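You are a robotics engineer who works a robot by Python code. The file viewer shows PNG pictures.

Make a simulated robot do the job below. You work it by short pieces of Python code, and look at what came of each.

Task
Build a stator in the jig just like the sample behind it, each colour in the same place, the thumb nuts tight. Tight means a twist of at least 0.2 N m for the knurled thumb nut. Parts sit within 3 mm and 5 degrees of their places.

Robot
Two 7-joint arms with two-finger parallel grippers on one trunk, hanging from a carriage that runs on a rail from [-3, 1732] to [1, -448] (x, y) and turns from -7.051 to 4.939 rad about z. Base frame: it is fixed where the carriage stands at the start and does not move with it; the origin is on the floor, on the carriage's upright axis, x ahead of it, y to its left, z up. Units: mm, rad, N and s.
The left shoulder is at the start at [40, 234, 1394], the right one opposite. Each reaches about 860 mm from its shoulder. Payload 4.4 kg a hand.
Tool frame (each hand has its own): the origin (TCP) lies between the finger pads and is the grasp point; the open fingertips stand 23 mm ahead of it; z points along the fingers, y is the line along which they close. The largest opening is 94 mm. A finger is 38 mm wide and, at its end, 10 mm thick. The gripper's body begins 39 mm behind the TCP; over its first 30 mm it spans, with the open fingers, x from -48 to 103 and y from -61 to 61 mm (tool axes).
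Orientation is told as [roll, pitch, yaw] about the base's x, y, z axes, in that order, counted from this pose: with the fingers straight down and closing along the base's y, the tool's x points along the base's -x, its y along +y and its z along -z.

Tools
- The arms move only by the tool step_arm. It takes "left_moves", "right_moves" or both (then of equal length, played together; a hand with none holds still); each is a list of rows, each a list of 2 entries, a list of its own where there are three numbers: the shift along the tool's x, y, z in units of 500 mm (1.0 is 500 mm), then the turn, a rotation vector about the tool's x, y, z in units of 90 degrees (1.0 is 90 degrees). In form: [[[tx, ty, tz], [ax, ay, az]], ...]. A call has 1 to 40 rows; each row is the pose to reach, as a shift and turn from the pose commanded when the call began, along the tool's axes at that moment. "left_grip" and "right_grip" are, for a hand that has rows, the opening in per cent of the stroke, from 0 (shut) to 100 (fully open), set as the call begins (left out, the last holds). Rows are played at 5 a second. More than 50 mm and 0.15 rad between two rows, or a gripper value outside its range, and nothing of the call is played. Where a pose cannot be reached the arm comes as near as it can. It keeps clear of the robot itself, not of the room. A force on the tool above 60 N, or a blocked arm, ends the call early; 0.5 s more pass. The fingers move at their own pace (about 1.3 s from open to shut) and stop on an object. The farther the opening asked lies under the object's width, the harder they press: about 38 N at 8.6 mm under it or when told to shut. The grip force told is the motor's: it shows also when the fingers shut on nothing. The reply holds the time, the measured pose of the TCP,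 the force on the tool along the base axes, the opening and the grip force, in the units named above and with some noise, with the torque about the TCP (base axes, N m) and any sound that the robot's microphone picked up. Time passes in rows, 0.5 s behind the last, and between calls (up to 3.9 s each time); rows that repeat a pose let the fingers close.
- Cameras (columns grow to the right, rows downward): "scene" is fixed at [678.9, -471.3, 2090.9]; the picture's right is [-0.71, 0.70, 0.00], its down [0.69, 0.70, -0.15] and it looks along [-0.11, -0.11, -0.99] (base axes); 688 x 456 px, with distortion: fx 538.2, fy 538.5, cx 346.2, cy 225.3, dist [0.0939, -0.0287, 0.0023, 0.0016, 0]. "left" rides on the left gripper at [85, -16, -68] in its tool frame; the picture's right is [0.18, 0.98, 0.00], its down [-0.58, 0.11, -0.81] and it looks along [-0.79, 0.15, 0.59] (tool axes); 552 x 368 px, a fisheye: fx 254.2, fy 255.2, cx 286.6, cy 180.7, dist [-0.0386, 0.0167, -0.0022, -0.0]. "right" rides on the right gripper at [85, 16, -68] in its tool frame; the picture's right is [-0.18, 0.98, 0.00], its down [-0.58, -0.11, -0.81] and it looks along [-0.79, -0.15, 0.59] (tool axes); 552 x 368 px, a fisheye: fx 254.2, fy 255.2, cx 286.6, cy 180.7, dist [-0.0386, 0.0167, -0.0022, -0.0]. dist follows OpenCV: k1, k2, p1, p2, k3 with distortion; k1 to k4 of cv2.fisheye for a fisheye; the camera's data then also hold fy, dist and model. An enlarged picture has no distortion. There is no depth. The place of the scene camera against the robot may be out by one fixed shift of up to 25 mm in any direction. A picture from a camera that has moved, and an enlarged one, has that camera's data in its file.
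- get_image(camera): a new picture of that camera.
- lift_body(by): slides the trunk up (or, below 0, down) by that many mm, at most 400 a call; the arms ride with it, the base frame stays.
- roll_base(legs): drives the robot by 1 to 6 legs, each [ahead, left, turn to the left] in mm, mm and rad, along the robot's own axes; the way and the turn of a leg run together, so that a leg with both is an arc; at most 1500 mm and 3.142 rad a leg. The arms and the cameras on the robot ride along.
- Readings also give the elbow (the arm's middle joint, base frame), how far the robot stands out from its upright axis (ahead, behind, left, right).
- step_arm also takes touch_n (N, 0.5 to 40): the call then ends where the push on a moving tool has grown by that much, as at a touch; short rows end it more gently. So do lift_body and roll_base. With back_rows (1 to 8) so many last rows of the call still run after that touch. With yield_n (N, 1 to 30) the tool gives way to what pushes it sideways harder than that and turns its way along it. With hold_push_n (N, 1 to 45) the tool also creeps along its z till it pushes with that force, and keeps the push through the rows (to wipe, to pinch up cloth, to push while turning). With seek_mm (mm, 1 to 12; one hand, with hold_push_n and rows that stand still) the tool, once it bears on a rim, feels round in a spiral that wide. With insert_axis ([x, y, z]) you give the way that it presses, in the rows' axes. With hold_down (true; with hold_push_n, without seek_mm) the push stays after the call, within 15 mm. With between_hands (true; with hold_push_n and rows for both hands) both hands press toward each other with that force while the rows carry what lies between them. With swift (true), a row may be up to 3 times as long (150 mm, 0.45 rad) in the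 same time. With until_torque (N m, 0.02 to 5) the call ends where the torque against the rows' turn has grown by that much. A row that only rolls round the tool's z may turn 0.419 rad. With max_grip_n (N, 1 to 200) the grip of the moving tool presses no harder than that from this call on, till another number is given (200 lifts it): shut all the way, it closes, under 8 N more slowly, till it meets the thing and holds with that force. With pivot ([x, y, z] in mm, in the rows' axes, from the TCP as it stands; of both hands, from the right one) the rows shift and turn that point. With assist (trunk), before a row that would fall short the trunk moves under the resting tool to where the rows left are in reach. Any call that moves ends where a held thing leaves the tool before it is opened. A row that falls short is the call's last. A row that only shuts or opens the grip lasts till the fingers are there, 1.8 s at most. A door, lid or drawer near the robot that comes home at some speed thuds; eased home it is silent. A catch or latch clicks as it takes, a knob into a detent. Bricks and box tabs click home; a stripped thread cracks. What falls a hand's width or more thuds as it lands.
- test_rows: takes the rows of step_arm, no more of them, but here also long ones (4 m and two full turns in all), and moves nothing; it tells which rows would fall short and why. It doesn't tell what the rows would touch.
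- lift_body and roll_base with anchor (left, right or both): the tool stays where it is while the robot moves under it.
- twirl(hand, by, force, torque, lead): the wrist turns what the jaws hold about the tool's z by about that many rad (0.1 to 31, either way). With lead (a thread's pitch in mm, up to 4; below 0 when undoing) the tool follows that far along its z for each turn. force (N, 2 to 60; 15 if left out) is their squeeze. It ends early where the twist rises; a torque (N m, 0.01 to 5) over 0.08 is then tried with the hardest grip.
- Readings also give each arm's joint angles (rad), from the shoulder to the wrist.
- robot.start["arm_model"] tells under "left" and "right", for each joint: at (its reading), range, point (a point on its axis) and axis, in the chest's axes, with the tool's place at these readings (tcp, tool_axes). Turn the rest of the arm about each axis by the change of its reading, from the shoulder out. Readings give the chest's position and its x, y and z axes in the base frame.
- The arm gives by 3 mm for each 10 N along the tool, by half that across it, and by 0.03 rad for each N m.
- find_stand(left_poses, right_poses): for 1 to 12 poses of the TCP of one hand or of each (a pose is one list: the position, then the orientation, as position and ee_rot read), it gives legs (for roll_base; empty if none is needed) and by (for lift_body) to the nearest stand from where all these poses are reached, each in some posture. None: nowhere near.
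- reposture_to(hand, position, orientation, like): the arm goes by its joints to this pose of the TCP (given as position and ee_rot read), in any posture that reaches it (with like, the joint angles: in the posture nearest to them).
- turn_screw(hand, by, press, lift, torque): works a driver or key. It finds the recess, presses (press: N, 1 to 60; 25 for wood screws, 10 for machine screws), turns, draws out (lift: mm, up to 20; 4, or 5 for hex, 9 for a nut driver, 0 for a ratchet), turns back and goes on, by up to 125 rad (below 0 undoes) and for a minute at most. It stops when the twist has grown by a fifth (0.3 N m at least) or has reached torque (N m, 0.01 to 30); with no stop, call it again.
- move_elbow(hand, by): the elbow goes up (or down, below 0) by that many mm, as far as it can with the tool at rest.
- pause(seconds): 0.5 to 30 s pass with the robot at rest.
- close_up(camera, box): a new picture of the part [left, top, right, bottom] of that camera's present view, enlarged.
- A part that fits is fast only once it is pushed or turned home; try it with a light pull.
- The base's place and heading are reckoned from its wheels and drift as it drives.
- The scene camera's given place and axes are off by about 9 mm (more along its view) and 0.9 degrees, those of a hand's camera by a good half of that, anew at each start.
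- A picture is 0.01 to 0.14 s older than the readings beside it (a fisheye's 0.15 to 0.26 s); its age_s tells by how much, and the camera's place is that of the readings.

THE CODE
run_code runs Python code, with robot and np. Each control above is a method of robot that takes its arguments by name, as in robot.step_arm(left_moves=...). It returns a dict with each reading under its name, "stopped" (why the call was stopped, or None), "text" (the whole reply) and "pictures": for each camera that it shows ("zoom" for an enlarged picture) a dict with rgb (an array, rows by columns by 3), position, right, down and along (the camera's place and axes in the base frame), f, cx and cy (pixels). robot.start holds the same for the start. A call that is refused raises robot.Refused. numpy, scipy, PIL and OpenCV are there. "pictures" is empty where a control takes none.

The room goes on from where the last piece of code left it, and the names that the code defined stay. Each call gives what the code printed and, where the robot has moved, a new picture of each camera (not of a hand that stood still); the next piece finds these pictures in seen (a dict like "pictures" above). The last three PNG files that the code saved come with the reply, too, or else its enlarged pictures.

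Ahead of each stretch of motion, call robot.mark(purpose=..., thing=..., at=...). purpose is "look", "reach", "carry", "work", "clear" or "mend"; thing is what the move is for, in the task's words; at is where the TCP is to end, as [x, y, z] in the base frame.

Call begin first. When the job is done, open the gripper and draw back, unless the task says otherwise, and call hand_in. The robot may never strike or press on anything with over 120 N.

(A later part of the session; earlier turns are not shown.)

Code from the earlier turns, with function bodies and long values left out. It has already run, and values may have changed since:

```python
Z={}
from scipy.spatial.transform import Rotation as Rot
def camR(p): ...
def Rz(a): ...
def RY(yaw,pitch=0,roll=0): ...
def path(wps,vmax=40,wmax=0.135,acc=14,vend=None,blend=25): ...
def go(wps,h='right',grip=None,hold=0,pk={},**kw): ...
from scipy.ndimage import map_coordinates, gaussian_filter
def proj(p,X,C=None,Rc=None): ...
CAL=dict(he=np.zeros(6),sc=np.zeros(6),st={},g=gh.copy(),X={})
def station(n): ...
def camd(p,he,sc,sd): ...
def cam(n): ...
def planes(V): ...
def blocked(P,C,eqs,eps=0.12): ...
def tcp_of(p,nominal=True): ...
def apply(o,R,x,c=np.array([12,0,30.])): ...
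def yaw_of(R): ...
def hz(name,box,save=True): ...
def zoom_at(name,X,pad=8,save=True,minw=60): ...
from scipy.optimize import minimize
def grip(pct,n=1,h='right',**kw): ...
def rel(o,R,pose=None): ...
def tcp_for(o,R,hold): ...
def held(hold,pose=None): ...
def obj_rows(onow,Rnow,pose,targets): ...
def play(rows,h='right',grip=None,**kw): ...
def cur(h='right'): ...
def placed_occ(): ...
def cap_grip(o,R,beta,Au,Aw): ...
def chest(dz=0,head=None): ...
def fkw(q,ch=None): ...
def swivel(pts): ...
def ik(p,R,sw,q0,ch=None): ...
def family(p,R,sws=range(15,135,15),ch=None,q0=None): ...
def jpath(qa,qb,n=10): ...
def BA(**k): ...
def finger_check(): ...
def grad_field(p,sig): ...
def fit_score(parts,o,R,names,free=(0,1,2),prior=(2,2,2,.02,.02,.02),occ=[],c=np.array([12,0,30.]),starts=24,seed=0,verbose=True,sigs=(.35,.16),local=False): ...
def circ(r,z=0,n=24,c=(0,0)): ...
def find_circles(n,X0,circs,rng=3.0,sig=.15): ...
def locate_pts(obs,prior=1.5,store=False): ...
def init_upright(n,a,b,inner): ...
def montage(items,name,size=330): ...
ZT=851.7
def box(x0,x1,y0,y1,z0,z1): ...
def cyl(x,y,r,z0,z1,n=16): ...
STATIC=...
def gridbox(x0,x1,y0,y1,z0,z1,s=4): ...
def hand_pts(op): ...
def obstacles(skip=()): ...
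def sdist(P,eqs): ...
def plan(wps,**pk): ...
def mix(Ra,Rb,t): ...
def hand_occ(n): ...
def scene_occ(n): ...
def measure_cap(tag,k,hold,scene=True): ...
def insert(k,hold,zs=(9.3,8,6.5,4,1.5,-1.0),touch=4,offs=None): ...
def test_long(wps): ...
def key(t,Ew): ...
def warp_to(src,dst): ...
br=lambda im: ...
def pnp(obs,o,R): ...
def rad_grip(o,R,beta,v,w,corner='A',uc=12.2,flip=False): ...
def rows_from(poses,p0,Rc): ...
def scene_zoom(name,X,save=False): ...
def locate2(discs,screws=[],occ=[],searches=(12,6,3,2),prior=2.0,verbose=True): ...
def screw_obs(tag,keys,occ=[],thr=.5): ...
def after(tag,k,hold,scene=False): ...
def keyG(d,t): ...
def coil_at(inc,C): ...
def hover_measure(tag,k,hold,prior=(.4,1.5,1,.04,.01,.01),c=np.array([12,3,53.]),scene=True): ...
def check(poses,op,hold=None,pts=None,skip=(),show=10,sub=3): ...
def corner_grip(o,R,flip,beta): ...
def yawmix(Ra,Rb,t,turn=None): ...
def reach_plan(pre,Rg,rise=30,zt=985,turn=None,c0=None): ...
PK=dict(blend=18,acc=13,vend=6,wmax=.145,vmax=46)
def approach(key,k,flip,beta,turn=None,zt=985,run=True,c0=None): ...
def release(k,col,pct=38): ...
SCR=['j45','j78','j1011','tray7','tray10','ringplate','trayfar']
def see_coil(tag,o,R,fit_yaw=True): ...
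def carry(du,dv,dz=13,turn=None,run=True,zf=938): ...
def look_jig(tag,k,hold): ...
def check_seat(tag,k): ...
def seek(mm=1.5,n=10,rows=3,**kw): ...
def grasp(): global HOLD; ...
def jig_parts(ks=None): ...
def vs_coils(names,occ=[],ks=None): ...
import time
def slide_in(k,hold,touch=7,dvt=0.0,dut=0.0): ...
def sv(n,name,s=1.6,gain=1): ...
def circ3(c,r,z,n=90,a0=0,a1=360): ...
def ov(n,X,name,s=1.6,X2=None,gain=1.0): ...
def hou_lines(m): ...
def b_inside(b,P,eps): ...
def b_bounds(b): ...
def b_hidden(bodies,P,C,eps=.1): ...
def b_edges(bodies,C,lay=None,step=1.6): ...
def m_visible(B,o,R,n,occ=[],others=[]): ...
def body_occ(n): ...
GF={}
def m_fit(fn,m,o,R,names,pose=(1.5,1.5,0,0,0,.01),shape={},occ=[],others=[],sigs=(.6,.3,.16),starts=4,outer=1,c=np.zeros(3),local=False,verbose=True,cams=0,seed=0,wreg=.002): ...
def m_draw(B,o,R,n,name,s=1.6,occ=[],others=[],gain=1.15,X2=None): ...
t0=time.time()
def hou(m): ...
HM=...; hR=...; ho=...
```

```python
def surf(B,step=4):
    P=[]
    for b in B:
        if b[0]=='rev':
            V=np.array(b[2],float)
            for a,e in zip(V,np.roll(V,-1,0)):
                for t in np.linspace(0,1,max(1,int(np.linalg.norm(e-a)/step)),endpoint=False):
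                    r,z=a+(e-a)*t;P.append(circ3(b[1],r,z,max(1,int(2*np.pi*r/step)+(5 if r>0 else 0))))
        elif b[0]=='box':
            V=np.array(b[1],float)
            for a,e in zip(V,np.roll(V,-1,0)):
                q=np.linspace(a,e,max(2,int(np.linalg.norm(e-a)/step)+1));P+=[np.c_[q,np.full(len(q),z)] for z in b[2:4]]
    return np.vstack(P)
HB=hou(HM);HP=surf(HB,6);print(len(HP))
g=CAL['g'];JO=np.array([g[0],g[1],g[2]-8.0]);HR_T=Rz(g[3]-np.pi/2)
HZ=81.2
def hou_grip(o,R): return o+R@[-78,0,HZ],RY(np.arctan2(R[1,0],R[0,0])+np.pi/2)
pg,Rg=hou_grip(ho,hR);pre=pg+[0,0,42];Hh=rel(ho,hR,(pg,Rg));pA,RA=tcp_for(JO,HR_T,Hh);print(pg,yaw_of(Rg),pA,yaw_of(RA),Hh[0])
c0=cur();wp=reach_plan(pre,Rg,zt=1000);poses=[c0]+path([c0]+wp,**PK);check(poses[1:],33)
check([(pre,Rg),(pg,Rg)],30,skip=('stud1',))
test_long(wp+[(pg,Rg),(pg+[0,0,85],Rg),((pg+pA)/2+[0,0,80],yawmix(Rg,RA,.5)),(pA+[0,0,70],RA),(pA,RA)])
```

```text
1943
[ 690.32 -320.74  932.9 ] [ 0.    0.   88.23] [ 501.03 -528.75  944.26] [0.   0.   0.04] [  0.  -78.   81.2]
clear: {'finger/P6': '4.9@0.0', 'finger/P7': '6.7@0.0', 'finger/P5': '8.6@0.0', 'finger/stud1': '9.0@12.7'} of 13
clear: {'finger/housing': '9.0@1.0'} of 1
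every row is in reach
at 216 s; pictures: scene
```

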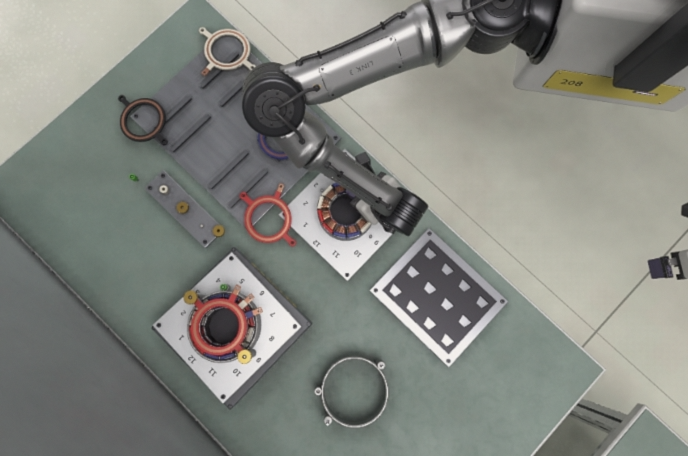

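```python
robot.mark(purpose='reach',thing='housing (by its stud)',at=pre.tolist())
rows=rows_from(poses[1:],*c0);rows+=[rows[-1]]*2;play(rows)
so=screw_obs('hp1',SCR);
if so: locate2([],so,searches=(2,),prior=1.5)
zoom_at('hp1a',HP@hR.T+ho,pad=6,save=False);zoom_at('hp1b',np.array([[690,-321,ZT],[690,-321,ZT+95]]),pad=25,save=False)
o_,R_,_=m_fit(hou,HM,ho,hR,['hp1a','hp1b'],pose=(1.2,1.2,.8,0,0,.005));m_draw(HB,o_,R_,'hp1a','o1');m_draw(HB,o_,R_,'hp1b','o2')
```

```text
t 219.5 stop: None | pos [691.5, -321.7, 975.7] rot [-0.001, -0.001, 1.541] F [0.2, -0.4, 0.1] T [-0.01, 0.02, 0.01] open 33.2 gf 0.1 
  q [1.419, 0.621, -1.747, 1.166, 1.559, -1.279, -0.382] elbow [540.3, -594.4, 1229.4] chest [0.3, -445.1, 1285.5]
   ["right joints allow a turn about the tool's z of: [3.316, -2.618]"]
  trayfar score 0.66 shift mm [1.63 1.31]
station [ 0.59 -0.51 -1.46 -0.14 -0.32  0.06] +- [1.11 0.84 0.79] n [] 1 med 0.04
score [0.536, 0.535, 0.535, 0.535] [0.54 0.54] moved [ 0.06 -1.21 -0.96] [ 0.    0.   -0.09] o [ 768.34 -324.36  850.74] rpy [ 0.    0.   -1.87] {}
at 220 s; pictures: scene, right, o1.png, o2.png
```

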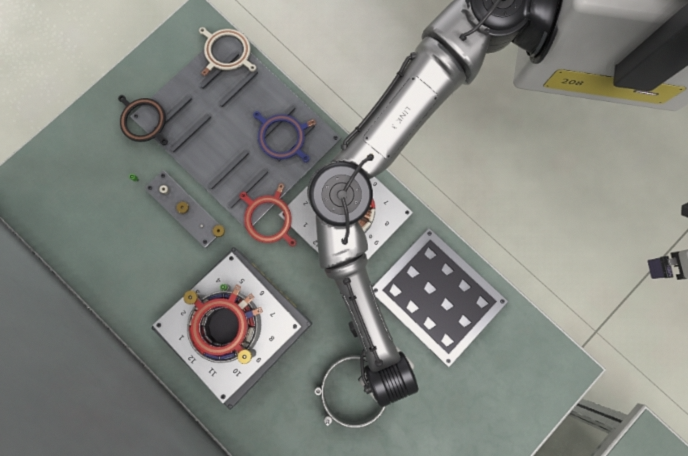

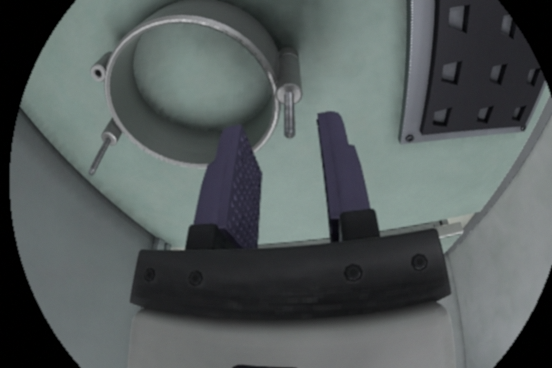

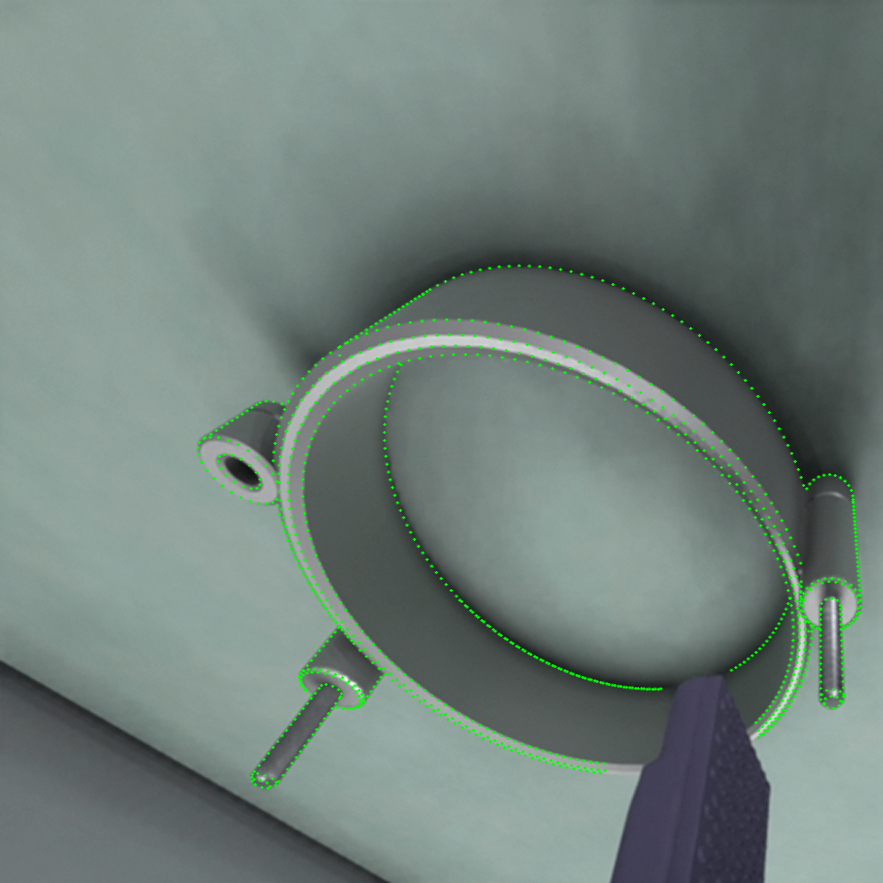

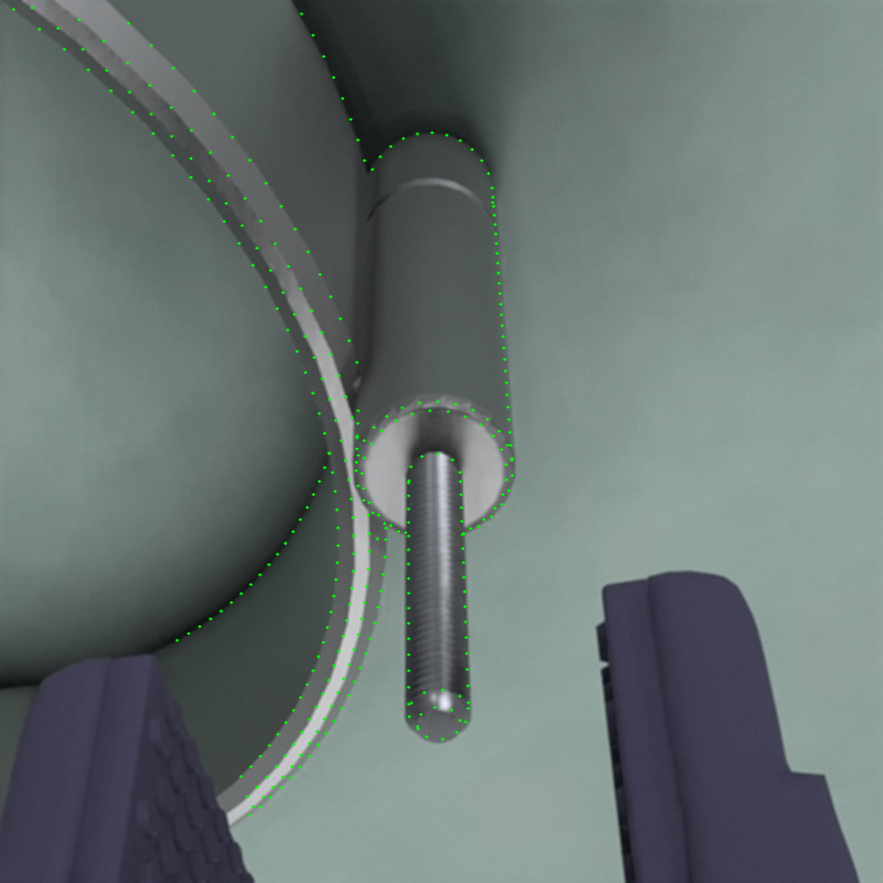

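```python
pg,Rg=hou_grip(o_,R_)
robot.mark(purpose='reach',thing='housing (by its stud)',at=pg.tolist())
go([(pg,Rg)],pk=dict(acc=9,vend=4),grip=22);r=grip(0)
Hh=rel(o_,R_,(pg,Rg));o_,R_=held(Hh)
def see_hou(tag,o,R,pose=(1,1,1,0,0,.005),occ=[],c=np.zeros(3),**kw):
    zoom_at(tag+'a',HP@R.T+o,pad=6,save=False);zoom_at(tag+'b',np.array([o+R@[-78,0,0],o+R@[-78,0,70],o+R@[-40,-50,0]]),pad=20,save=False)
    o,R,_=m_fit(hou,HM,o,R,[tag+'a',tag+'b'],pose=pose,occ=occ,c=c,**kw);m_draw(HB,o,R,tag+'a','o1',occ=occ);return o,R
o_,R_=see_hou('hp2',o_,R_);Hh=rel(o_,R_);print(Hh[0]+Hh[1]@[-78,0,HZ])
```

```text
t 221.0 stop: None | pos [690.4, -321.3, 933.6] rot [-0.001, -0.001, 1.541] F [-0.8, -0.3, -0.8] T [0.05, 0.03, 0.04] open 20.7 gf 0.1 
  q [1.346, 0.59, -1.742, 1.101, 1.534, -1.222, -0.405] elbow [533.5, -587.5, 1208.2] chest [0.4, -445.0, 1285.5]
   ["right joints allow a turn about the tool's z of: [3.316, -2.443]"]
t 221.7 stop: None | pos [690.3, -321.3, 933.5] rot [-0.001, -0.001, 1.541] F [0.4, -0.2, 0.1] T [0.0, 0.14, 0.02] open 5.2 gf 37.8 
  q [1.346, 0.59, -1.742, 1.101, 1.534, -1.222, -0.405] elbow [533.5, -587.5, 1208.2] chest [0.3, -445.1, 1285.5]
   ["right joints allow a turn about the tool's z of: [3.316, -2.443]"]
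score [0.506, 0.506, 0.505, 0.505] [0.51 0.51] moved [-0.05  0.71 -0.57] [ 0.    0.   -0.12] o [ 768.29 -322.8   852.04] rpy [ 0.1   0.02 -1.97] {} 
[-0.88  0.07  0.57]
at 222 s; pictures: scene, right, o1.png
```

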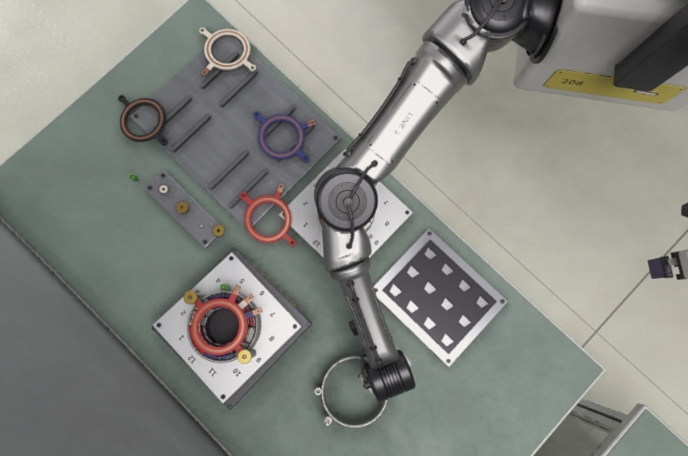

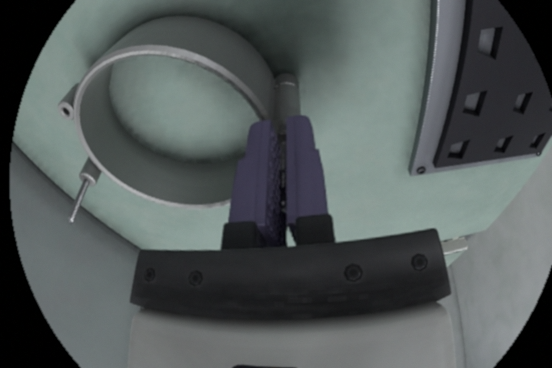

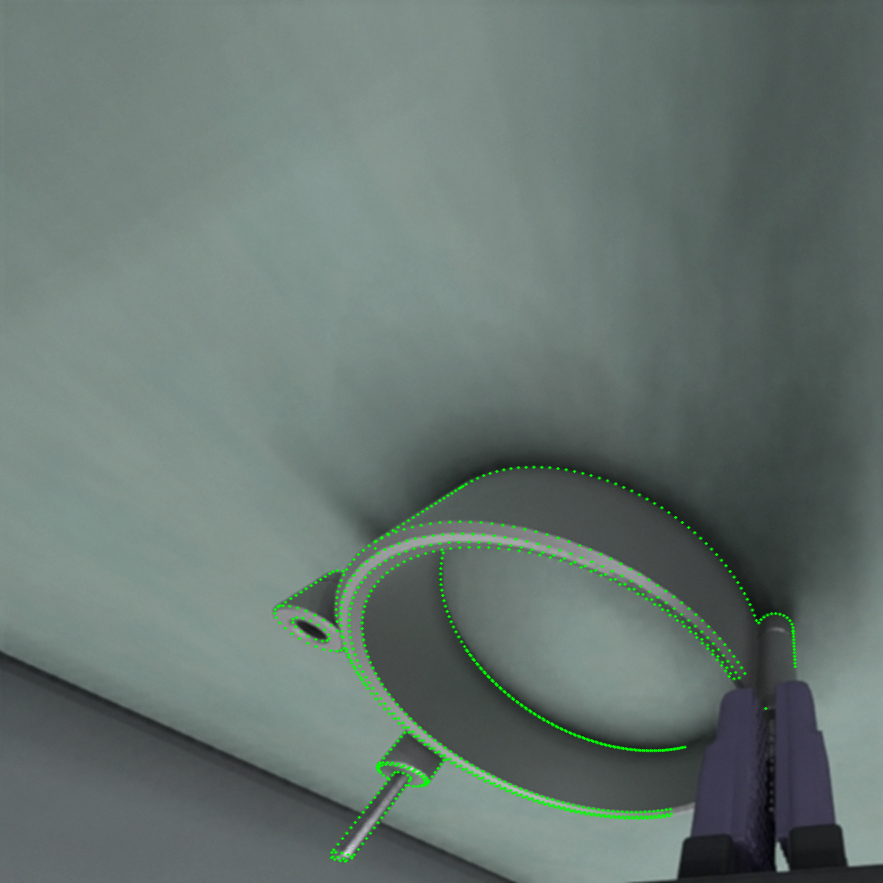

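```python
c0=cur();robot.mark(purpose='carry',thing='housing to the jig',at=(pA+[0,0,64]).tolist())
go([(c0[0]+[0,0,30],c0[1])],pk=dict(acc=5,vend=5),hold=2)
o_,R_=see_hou('hp3',*held(Hh),pose=(.6,.3,.6,.015,.015,.008),c=np.array([-78,0,HZ]));Hh3=rel(o_,R_);print(Hh3[0]+Hh3[1]@[-78,0,HZ],np.degrees(Rot.from_matrix(Hh3[1]@Hh[1].T).as_rotvec()))
```

```text
t 223.0 stop: None | pos [688.3, -322.4, 962.6] rot [0.002, -0.001, 1.54] F [0.2, 0.2, -2.8] T [0.01, 0.29, -0.02] open 5.2 gf 37.9 
  q [1.415, 0.621, -1.766, 1.168, 1.567, -1.258, -0.379] elbow [538.7, -594.0, 1224.0] chest [-0.0, -444.5, 1282.4]
   ["right joints allow a turn about the tool's z of: [3.316, -2.618]"]
score [0.534, 0.534, 0.534, 0.534] [0.55 0.52] moved [ 0.05  0.03 -0.4 ] [ 0.07 -0.1  -0.01] o [ 764.46 -323.61  881.93] rpy [ 0.27  0.11 -1.87] {} 
[-0.91  0.02  0.97] [ 0.1  -0.07  0.01]
at 223 s; pictures: scene, right, o1.png
```

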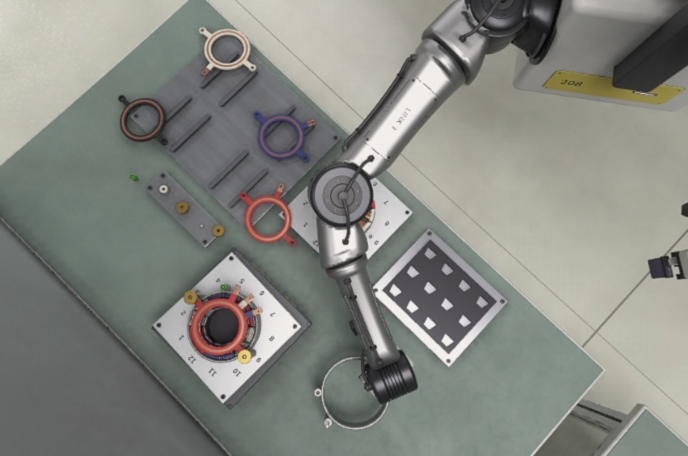

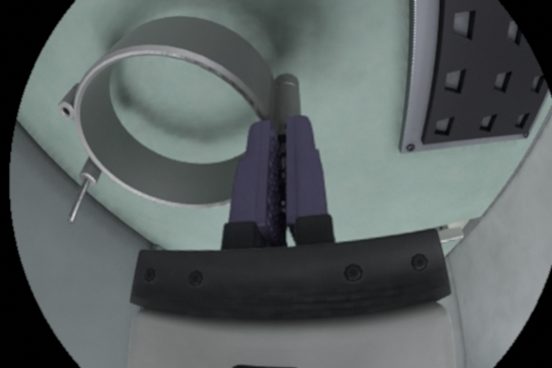

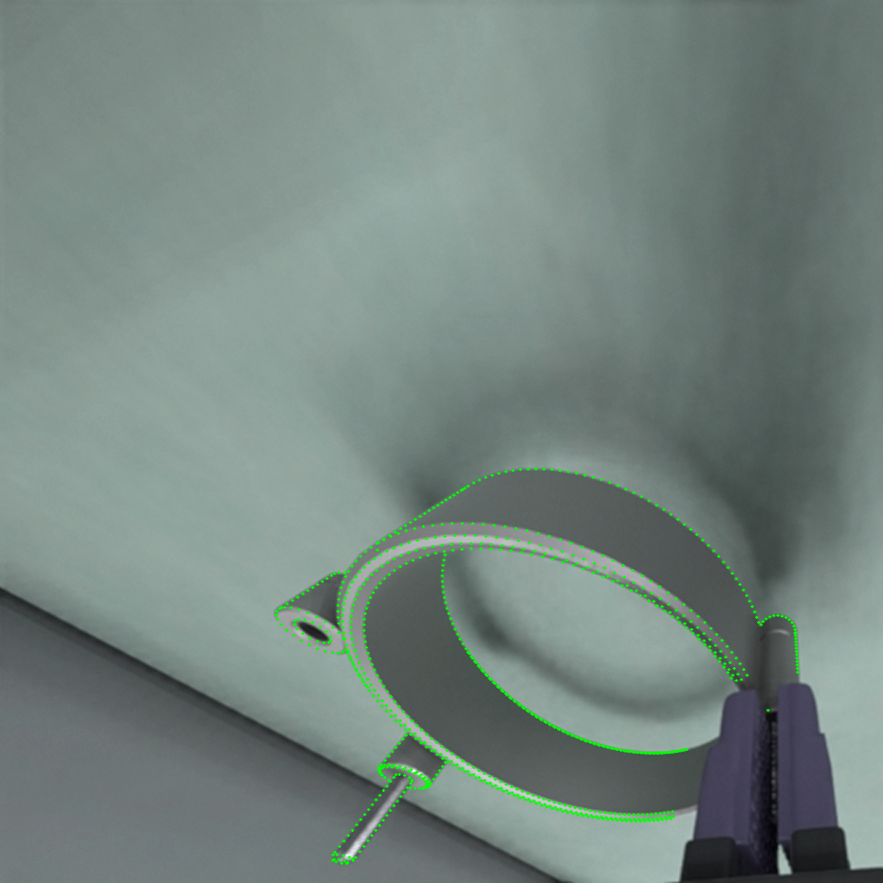

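```python
Hh=Hh3;c0=cur();oh,Rh=held(Hh,c0);a0=np.arctan2(Rh[1,0],Rh[0,0]);a1=g[3]-np.pi/2
keys=[(np.r_[oh[:2]+(JO-oh)[:2]*.04,915],0.0)]+[(np.r_[oh[:2]+(JO-oh)[:2]*t,z],s) for t,z,s in((.2,938,.15),(.5,941,.55),(.85,941,.95),(1,938,1))]+[(JO+[0,0,65],1)]
wp=[tcp_for(q,Rz(a0+(a1-a0)*s),Hh) for q,s in keys]
poses=[c0]+path([c0]+wp,**dict(PK,blend=18,vend=5,acc=9,vmax=38,wmax=.12));a=check(poses[1:],6,Hh,pts=HP,skip=('housing','stud1','stud2'),show=25)
rows=rows_from(poses[1:],*c0);t=robot.test_rows(right_moves=rows)['text'];print(t)
if a>4 and 'short' not in t:
    play(rows+[rows[-1]]*2)
```

```text
clear: {'load/P11': '7.5@19.0', 'load/P10': '7.5@19.0', 'load/P9': '7.5@19.0', 'load/P12': '7.5@19.0', 'load/P1': '7.5@19.0', 'load/P8': '7.5@19.0', 'load/P2': '7.5@19.0', 'load/P7': '7.5@19.0', 'load/P3': '7.5@19.0', 'load/P6': '7.5@19.0', 'load/P5': '7.5@19.0', 'load/P4': '7.5@19.0', 'load/sampleplate': '17.6@6.3'} of 19
every row is in reach
t 227.8 stop: None | pos [502.5, -526.6, 1008.4] rot [-0.001, -0.007, -0.001] F [0.6, 0.2, -3.7] T [0.3, -0.03, 0.0] open 5.2 gf 37.7 
  q [1.422, 1.318, -1.789, 2.236, 1.306, -1.312, 1.559] elbow [466.1, -842.2, 1263.0] chest [0.4, -443.5, 1285.6]
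   ["right joints allow a turn about the tool's z of: [1.396, -4.538]"]
at 228 s; pictures: scene, right
```

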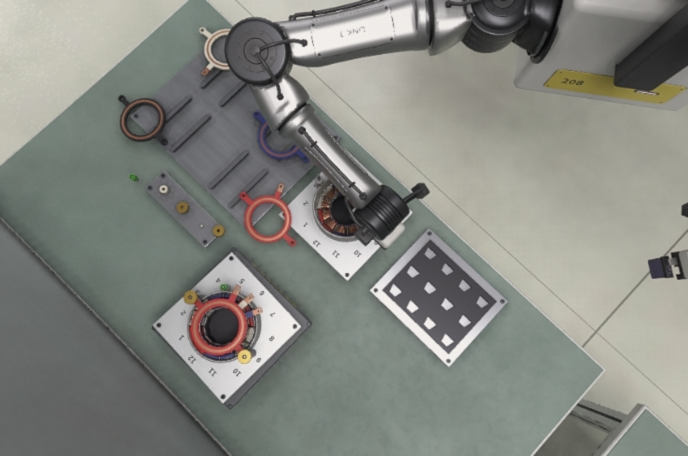

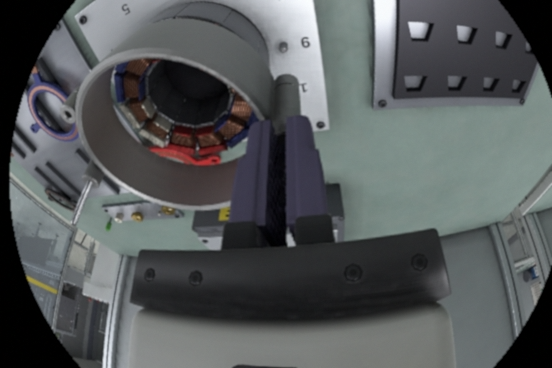

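```python
JP_,_=jig_parts()
JB=[('box',[tuple(v) for v in V[:len(V)//2,:2]],V[:,2].min(),V[:,2].max()) for V,E in JP_]
PINB=[('rev',(0,s*78),[(0,0),(3,0),(3,10.6),(1.9,11.8),(0,11.8)]) for s in(1,-1)]
JB2=JB+PINB+[('rev',(0,0),[(0,0),(64,0),(64,8),(0,8)])]
def hull_occ(B,o,R): return [planes(surf([b],6)@R.T+o) for b in B if b[0]!='line' and not(b[0]=='rev' and min(r for r,z in b[2])>20)]
def screws_vis(others):
    p=cam(robot.get_image(camera='right')['pictures']['right']);out=[]
    for k in SCR:
        X=CAL['X'][k]+np.array([[0,0,0],[6,0,0],[-6,0,0],[0,6,0],[0,-6,0]])
        if not any(b_hidden(B,(X-o)@R,R.T@(p['position']-o)).any() for B,o,R in others): out.append(k)
    return out
def see_over(tag):
    global Hh
    oh,Rh=held(Hh);so=screw_obs(tag,screws_vis([(HB,oh,Rh)]))
    if so: locate2([],so,searches=(2,),prior=1.5)
    o_,R_=see_hou(tag,*held(Hh),pose=(.4,.3,.4,.006,.006,.01),c=np.array([-78,0,HZ]));Hh=rel(o_,R_);print('in hand',Hh[0]+Hh[1]@[-78,0,HZ])
    zoom_at(tag+'c',np.vstack([circ3(JO,70,JO[2]+58,20),circ3(JO,85,JO[2],20)]),pad=4,save=False)
    oj,Rj,_=m_fit(lambda m:JB2,{},JO,np.eye(3),[tag+'c'],pose=(.7,.7,.7,0,0,.003),others=[(HB,o_,R_)],starts=3);m_draw(JB2,oj,Rj,tag+'c','o2',others=[(HB,o_,R_)])
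    Rt=Rj@HR_T;print('housing vs seat',o_-oj,'deg',np.degrees(Rot.from_matrix(R_@Rt.T).as_rotvec()),'boss9',o_+R_@[-78,0,0]-(oj+Rt@[-78,0,0]),'boss3',o_+R_@[78,0,0]-(oj+Rt@[78,0,0]));return oj,Rt
oj,Rt=see_over('hq1')
```

```text
j1011 score 0.73 shift mm [-0.08  1.38]
  tray10 score 0.72 shift mm [0.13 1.37]
station [-0.44  0.21 -1.48 -0.11  0.11  0.13] +- [0.48 0.25 0.53] n [] 2 med 0.03
score [0.567, 0.567, 0.567, 0.567] [0.59 0.56] moved [0.29 0.2  0.23] [-0.02 -0.09  0.99] o [ 503.76 -605.11  926.67] rpy [  0.67  -0.15 -89.16] {} 
in hand [-1.21  0.22  0.74]
score [0.515, 0.515, 0.515] [0.52] moved [-0.59  0.15 -0.19] [ 0.    0.   -0.02] o [ 500.49 -606.6   862.88] rpy [ 0.    0.   -0.02] {} 
housing vs seat [ 3.27  1.48 63.8 ] deg [-0.14 -0.67  0.82] boss9 [ 2.15  1.47 63.59] boss3 [ 4.39  1.49 64.  ]
at 228 s; pictures: o1.png, o2.png
```

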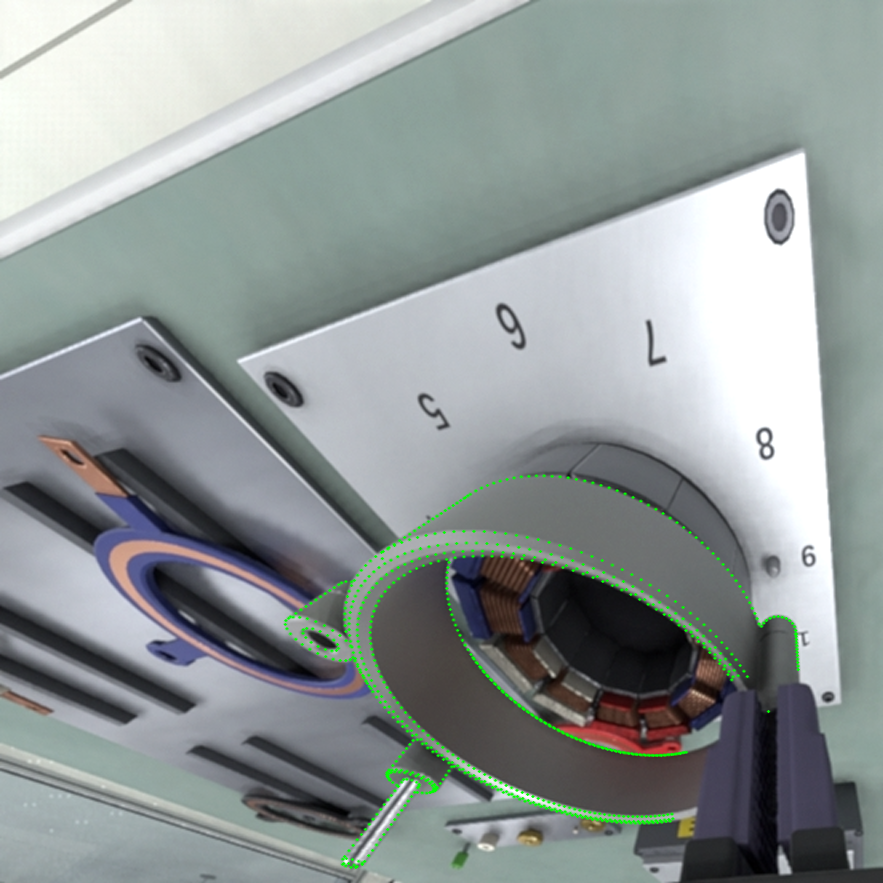

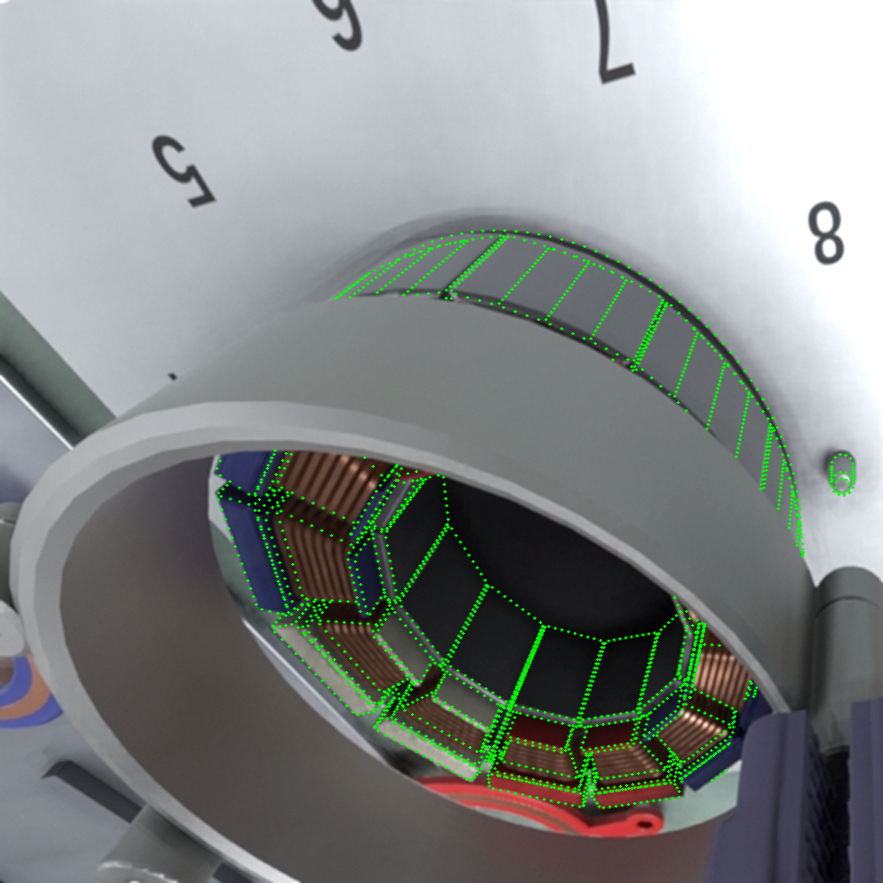

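```python
def lower(hold,o_t,R_t,zs,touch,nfix=2,hold_rows=2,**kw):
    c=cur();oh,Rh=held(hold,c);rv=Rot.from_matrix(R_t@Rh.T).as_rotvec();T=[]
    for i,z in enumerate(zs):
        t=min(1,(i+1)/nfix);q=oh+(o_t-oh)*t;q[2]=o_t[2]+z;T.append((q,Rot.from_rotvec(rv*t).as_matrix()@Rh))
    rows=obj_rows(oh,Rh,c,T);rows+=[rows[-1]]*hold_rows
    return play(rows,touch_n=touch,**kw)
robot.mark(purpose='carry',thing='housing down around the coils',at=tcp_for(oj,Rt,Hh)[0].tolist())
lower(Hh,oj,Rt,[63,62,60,57,53,48,43,38,33,28,23,19,16],6)
oj,Rt=see_over('hq2')
```

```text
t 231.0 stop: None | pos [501.3, -529.1, 961.5] rot [0.002, 0.009, -0.014] F [-0.3, 0.9, -4.6] T [0.31, -0.02, -0.01] open 5.2 gf 38.1 
  q [1.37, 1.281, -1.873, 2.175, 1.236, -1.203, 1.58] elbow [475.8, -831.0, 1248.2] chest [1.5, -443.7, 1285.0]
   ["right joints allow a turn about the tool's z of: [1.396, -4.538]"]
  tray10 score 0.72 shift mm [-0.43  1.38]
station [-0.99  0.46 -0.8  -0.02  0.1   0.08] +- [1.04 0.5  1.01] n [] 1 med 0.02
score [0.48, 0.48, 0.48, 0.48] [0.55 0.41] moved [0.   0.02 0.03] [-0.   -0.04 -0.02] o [ 500.42 -606.89  878.78] rpy [ -0.29  -0.03 -89.99] {} 
in hand [-1.21  0.24  0.71]
score [0.595, 0.595, 0.593] [0.6] moved [-0.48 -0.56 -0.37] [0.   0.   0.06] o [ 500.6  -607.31  862.69] rpy [0.   0.   0.06] {} 
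housing vs seat [-0.18  0.43 16.09] deg [-0.03  0.29 -0.08] boss9 [-0.08  0.43 16.05] boss3 [-0.28  0.43 16.14]
at 231 s; pictures: scene, right, o1.png, o2.png
```

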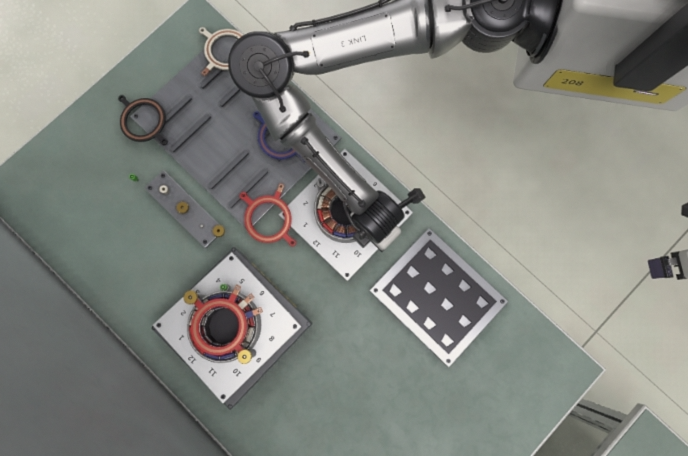

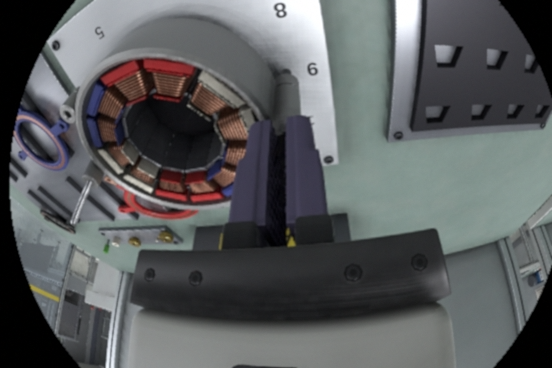

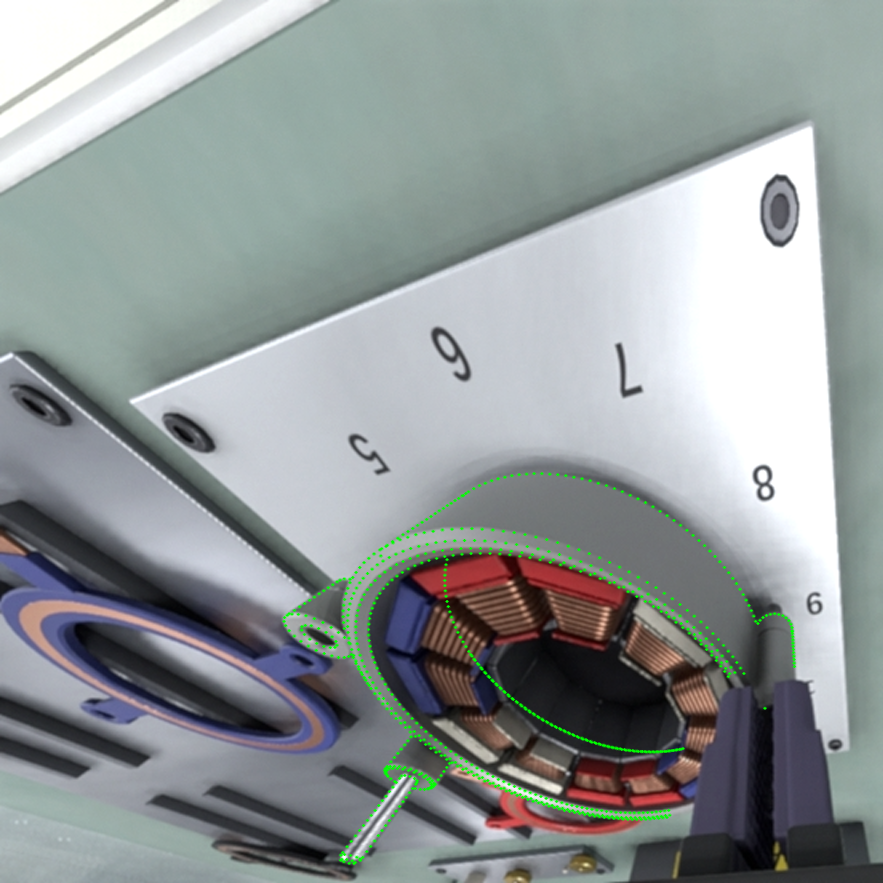

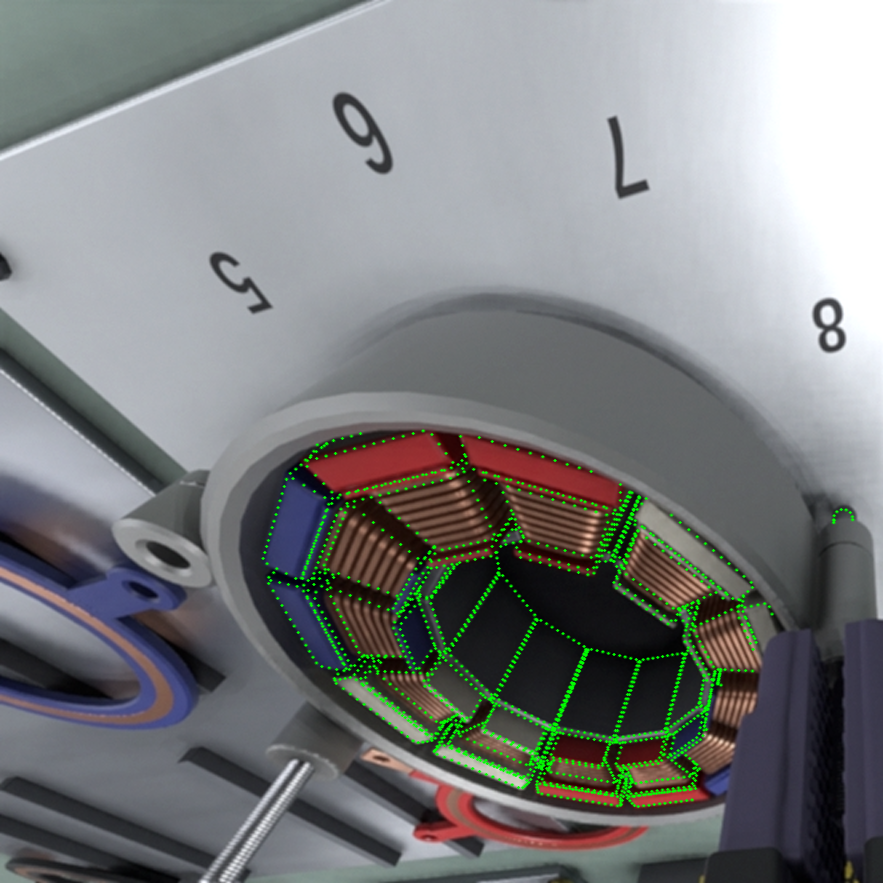

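```python
robot.mark(purpose='carry',thing='housing onto the pins',at=tcp_for(oj,Rt,Hh)[0].tolist())
lower(Hh,oj,Rt,[14,12,10,7.5,5,2.5,0.5,-1,-2.5,-4],10,hold_rows=0)
oj,Rt=see_over('hq3')
```

```text
t 233.2 stop: None | pos [500.7, -529.1, 945.3] rot [-0.001, 0.004, -0.013] F [-1.9, 0.4, 6.4] T [0.15, 0.02, -0.05] open 5.2 gf 37.9 
  q [1.335, 1.264, -1.881, 2.155, 1.199, -1.176, 1.593] elbow [476.5, -825.3, 1241.8] chest [2.0, -443.7, 1285.2]
   ["right joints allow a turn about the tool's z of: [1.396, -4.712]"]
  tray10 score 0.72 shift mm [2.39 0.96]
station [-0.34 -1.88 -1.34 -0.18  0.09 -0.08] +- [1.08 0.52 0.96] n [] 1 med 0.03
score [0.44, 0.439, 0.439, 0.439] [0.48 0.4 ] moved [-0.07  0.06  0.19] [ 0.06  0.24 -0.16] o [ 500.73 -607.19  863.01] rpy [ -0.22  -0.1  -90.09] {} 
in hand [-1.14  0.3   0.52]
score [0.604, 0.604, 0.604] [0.61] moved [-0.5  -0.18 -0.29] [0.   0.   0.04] o [ 500.58 -606.93  862.77] rpy [0.   0.   0.04] {} 
housing vs seat [ 0.14 -0.26  0.23] deg [-0.1   0.22 -0.16] boss9 [ 0.36 -0.26  0.1 ] boss3 [-0.08 -0.26  0.37]
at 233 s; pictures: scene, right, o1.png, o2.png
```

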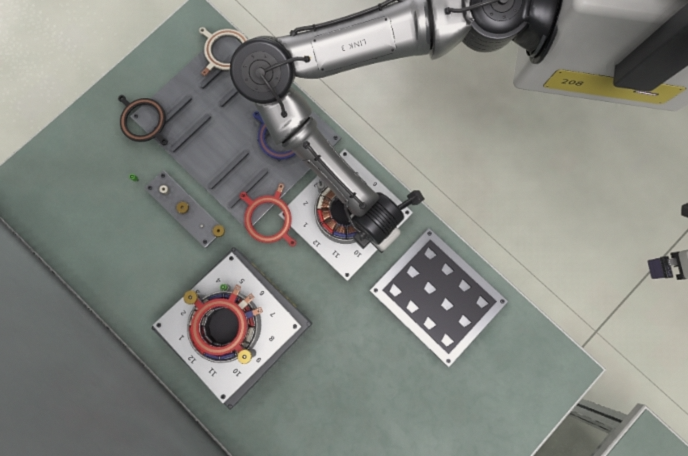

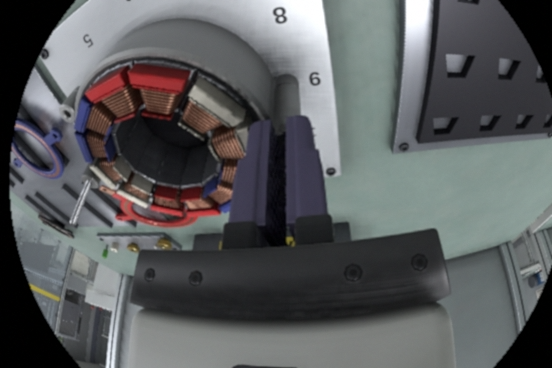

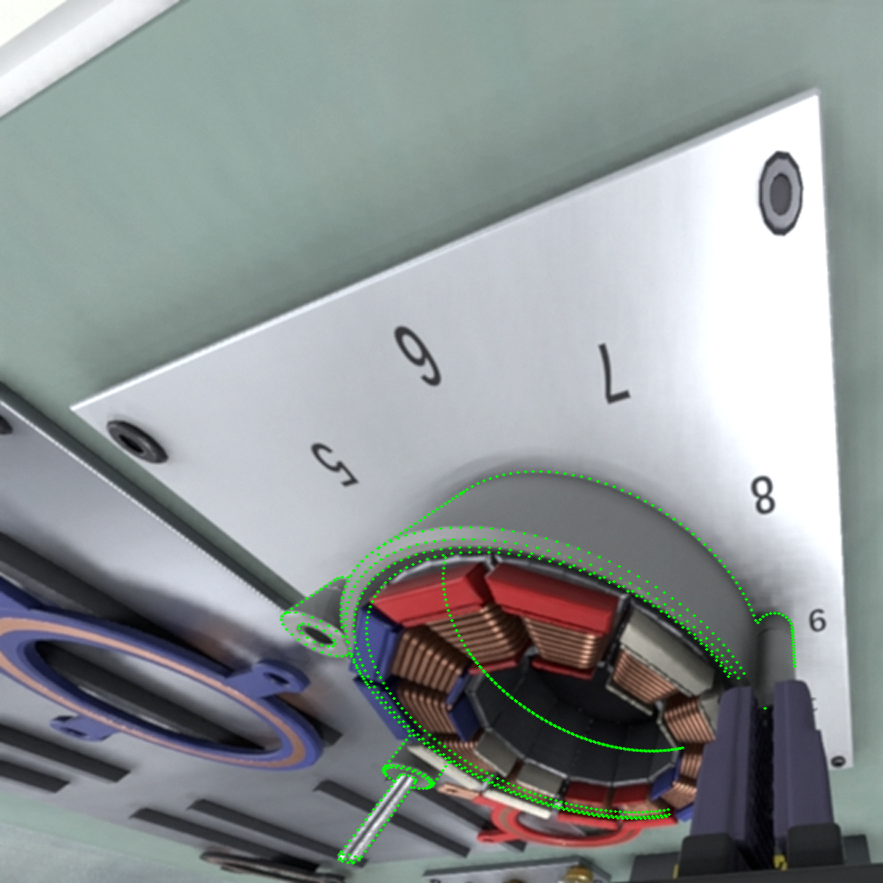

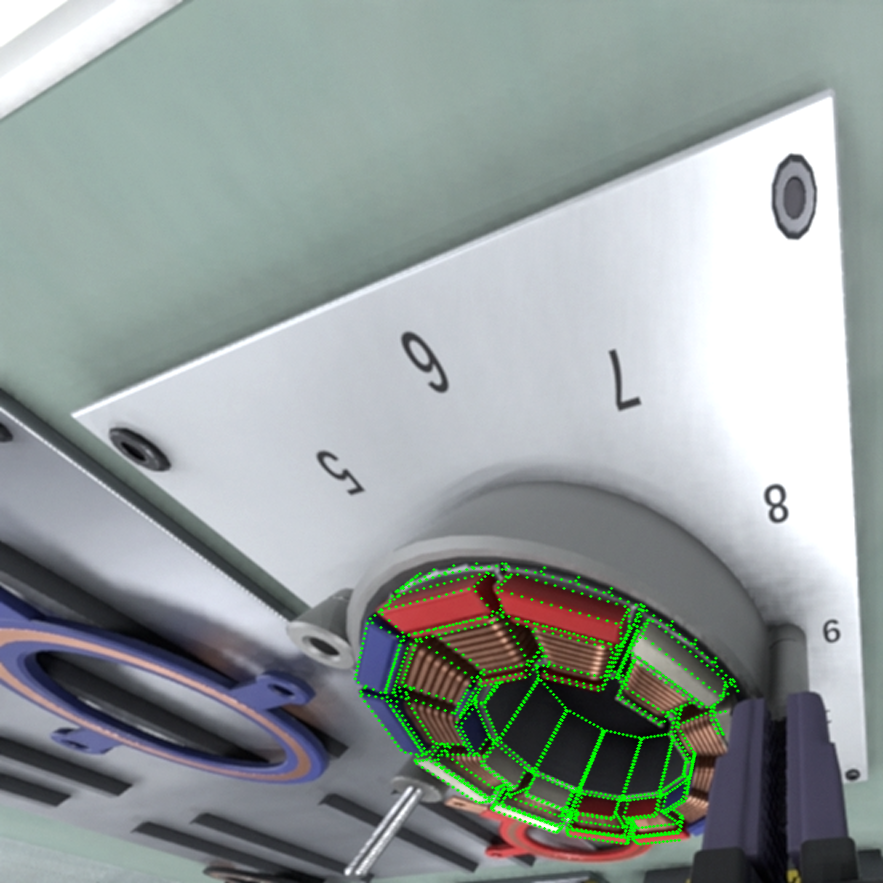

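```python
robot.mark(purpose='clear',thing='housing',at=(cur()[0]+[0,0,45]).tolist());grip(30)
for k in('housing','stud1','stud2'): STATIC.pop(k)
def cylV(c,r,z0,z1,n=24): return np.vstack([circ3(c,r/np.cos(np.pi/n),z0,n),circ3(c,r/np.cos(np.pi/n),z1,n)])
LUG=JO+HR_T@np.r_[HM['Dl']*np.array([1,-1])/2**.5,HM['l1']];ST3=JO+HR_T@[78,0,0];ST9=JO+HR_T@[-78,0,0];print(LUG,ST3,ST9)
STATIC.update(housing=cylV(JO,71.3,863,863+47.5,36),boss3=cylV(ST3,8,863,921.7),boss9=cylV(ST9,8,863,921.7),stud3=cylV(ST3,3,900,958.2,8),stud9=cylV(ST9,3,900,958.2,8),lug=cylV(LUG,7.5,888,909.8,12))
hz('bl1',[0,85,75,185],save=False);hz('far1',[90,220,190,270],save=False);hz('bk1',[25,195,85,245],save=False)
scene_zoom('sBk',np.array([675,-1100,870.]));scene_zoom('sSe',np.array([760,-950,870.]));scene_zoom('sNu',np.array([745,-830,870.]));scene_zoom('sRe',np.array([640,-722,870.]))
sv('far1','o1');sv('sBk','o2');sv('sSe','o3')
```

```text
t 234.8 stop: None | pos [500.5, -529.0, 945.3] rot [-0.005, 0.004, -0.014] F [0.6, 0.5, -0.2] T [0.01, 0.01, 0.04] open 28.3 gf 0.2 
  q [1.335, 1.26, -1.881, 2.154, 1.199, -1.18, 1.595] elbow [476.7, -824.5, 1244.8] chest [1.7, -443.8, 1285.1]
   ["right joints allow a turn about the tool's z of: [1.396, -4.712]"]
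[ 446.57 -661.32  909.71] [ 501.13 -684.75  863.06] [ 501.03 -528.75  863.06]
at 235 s; pictures: scene, right, o1.png, o2.png, o3.png
```

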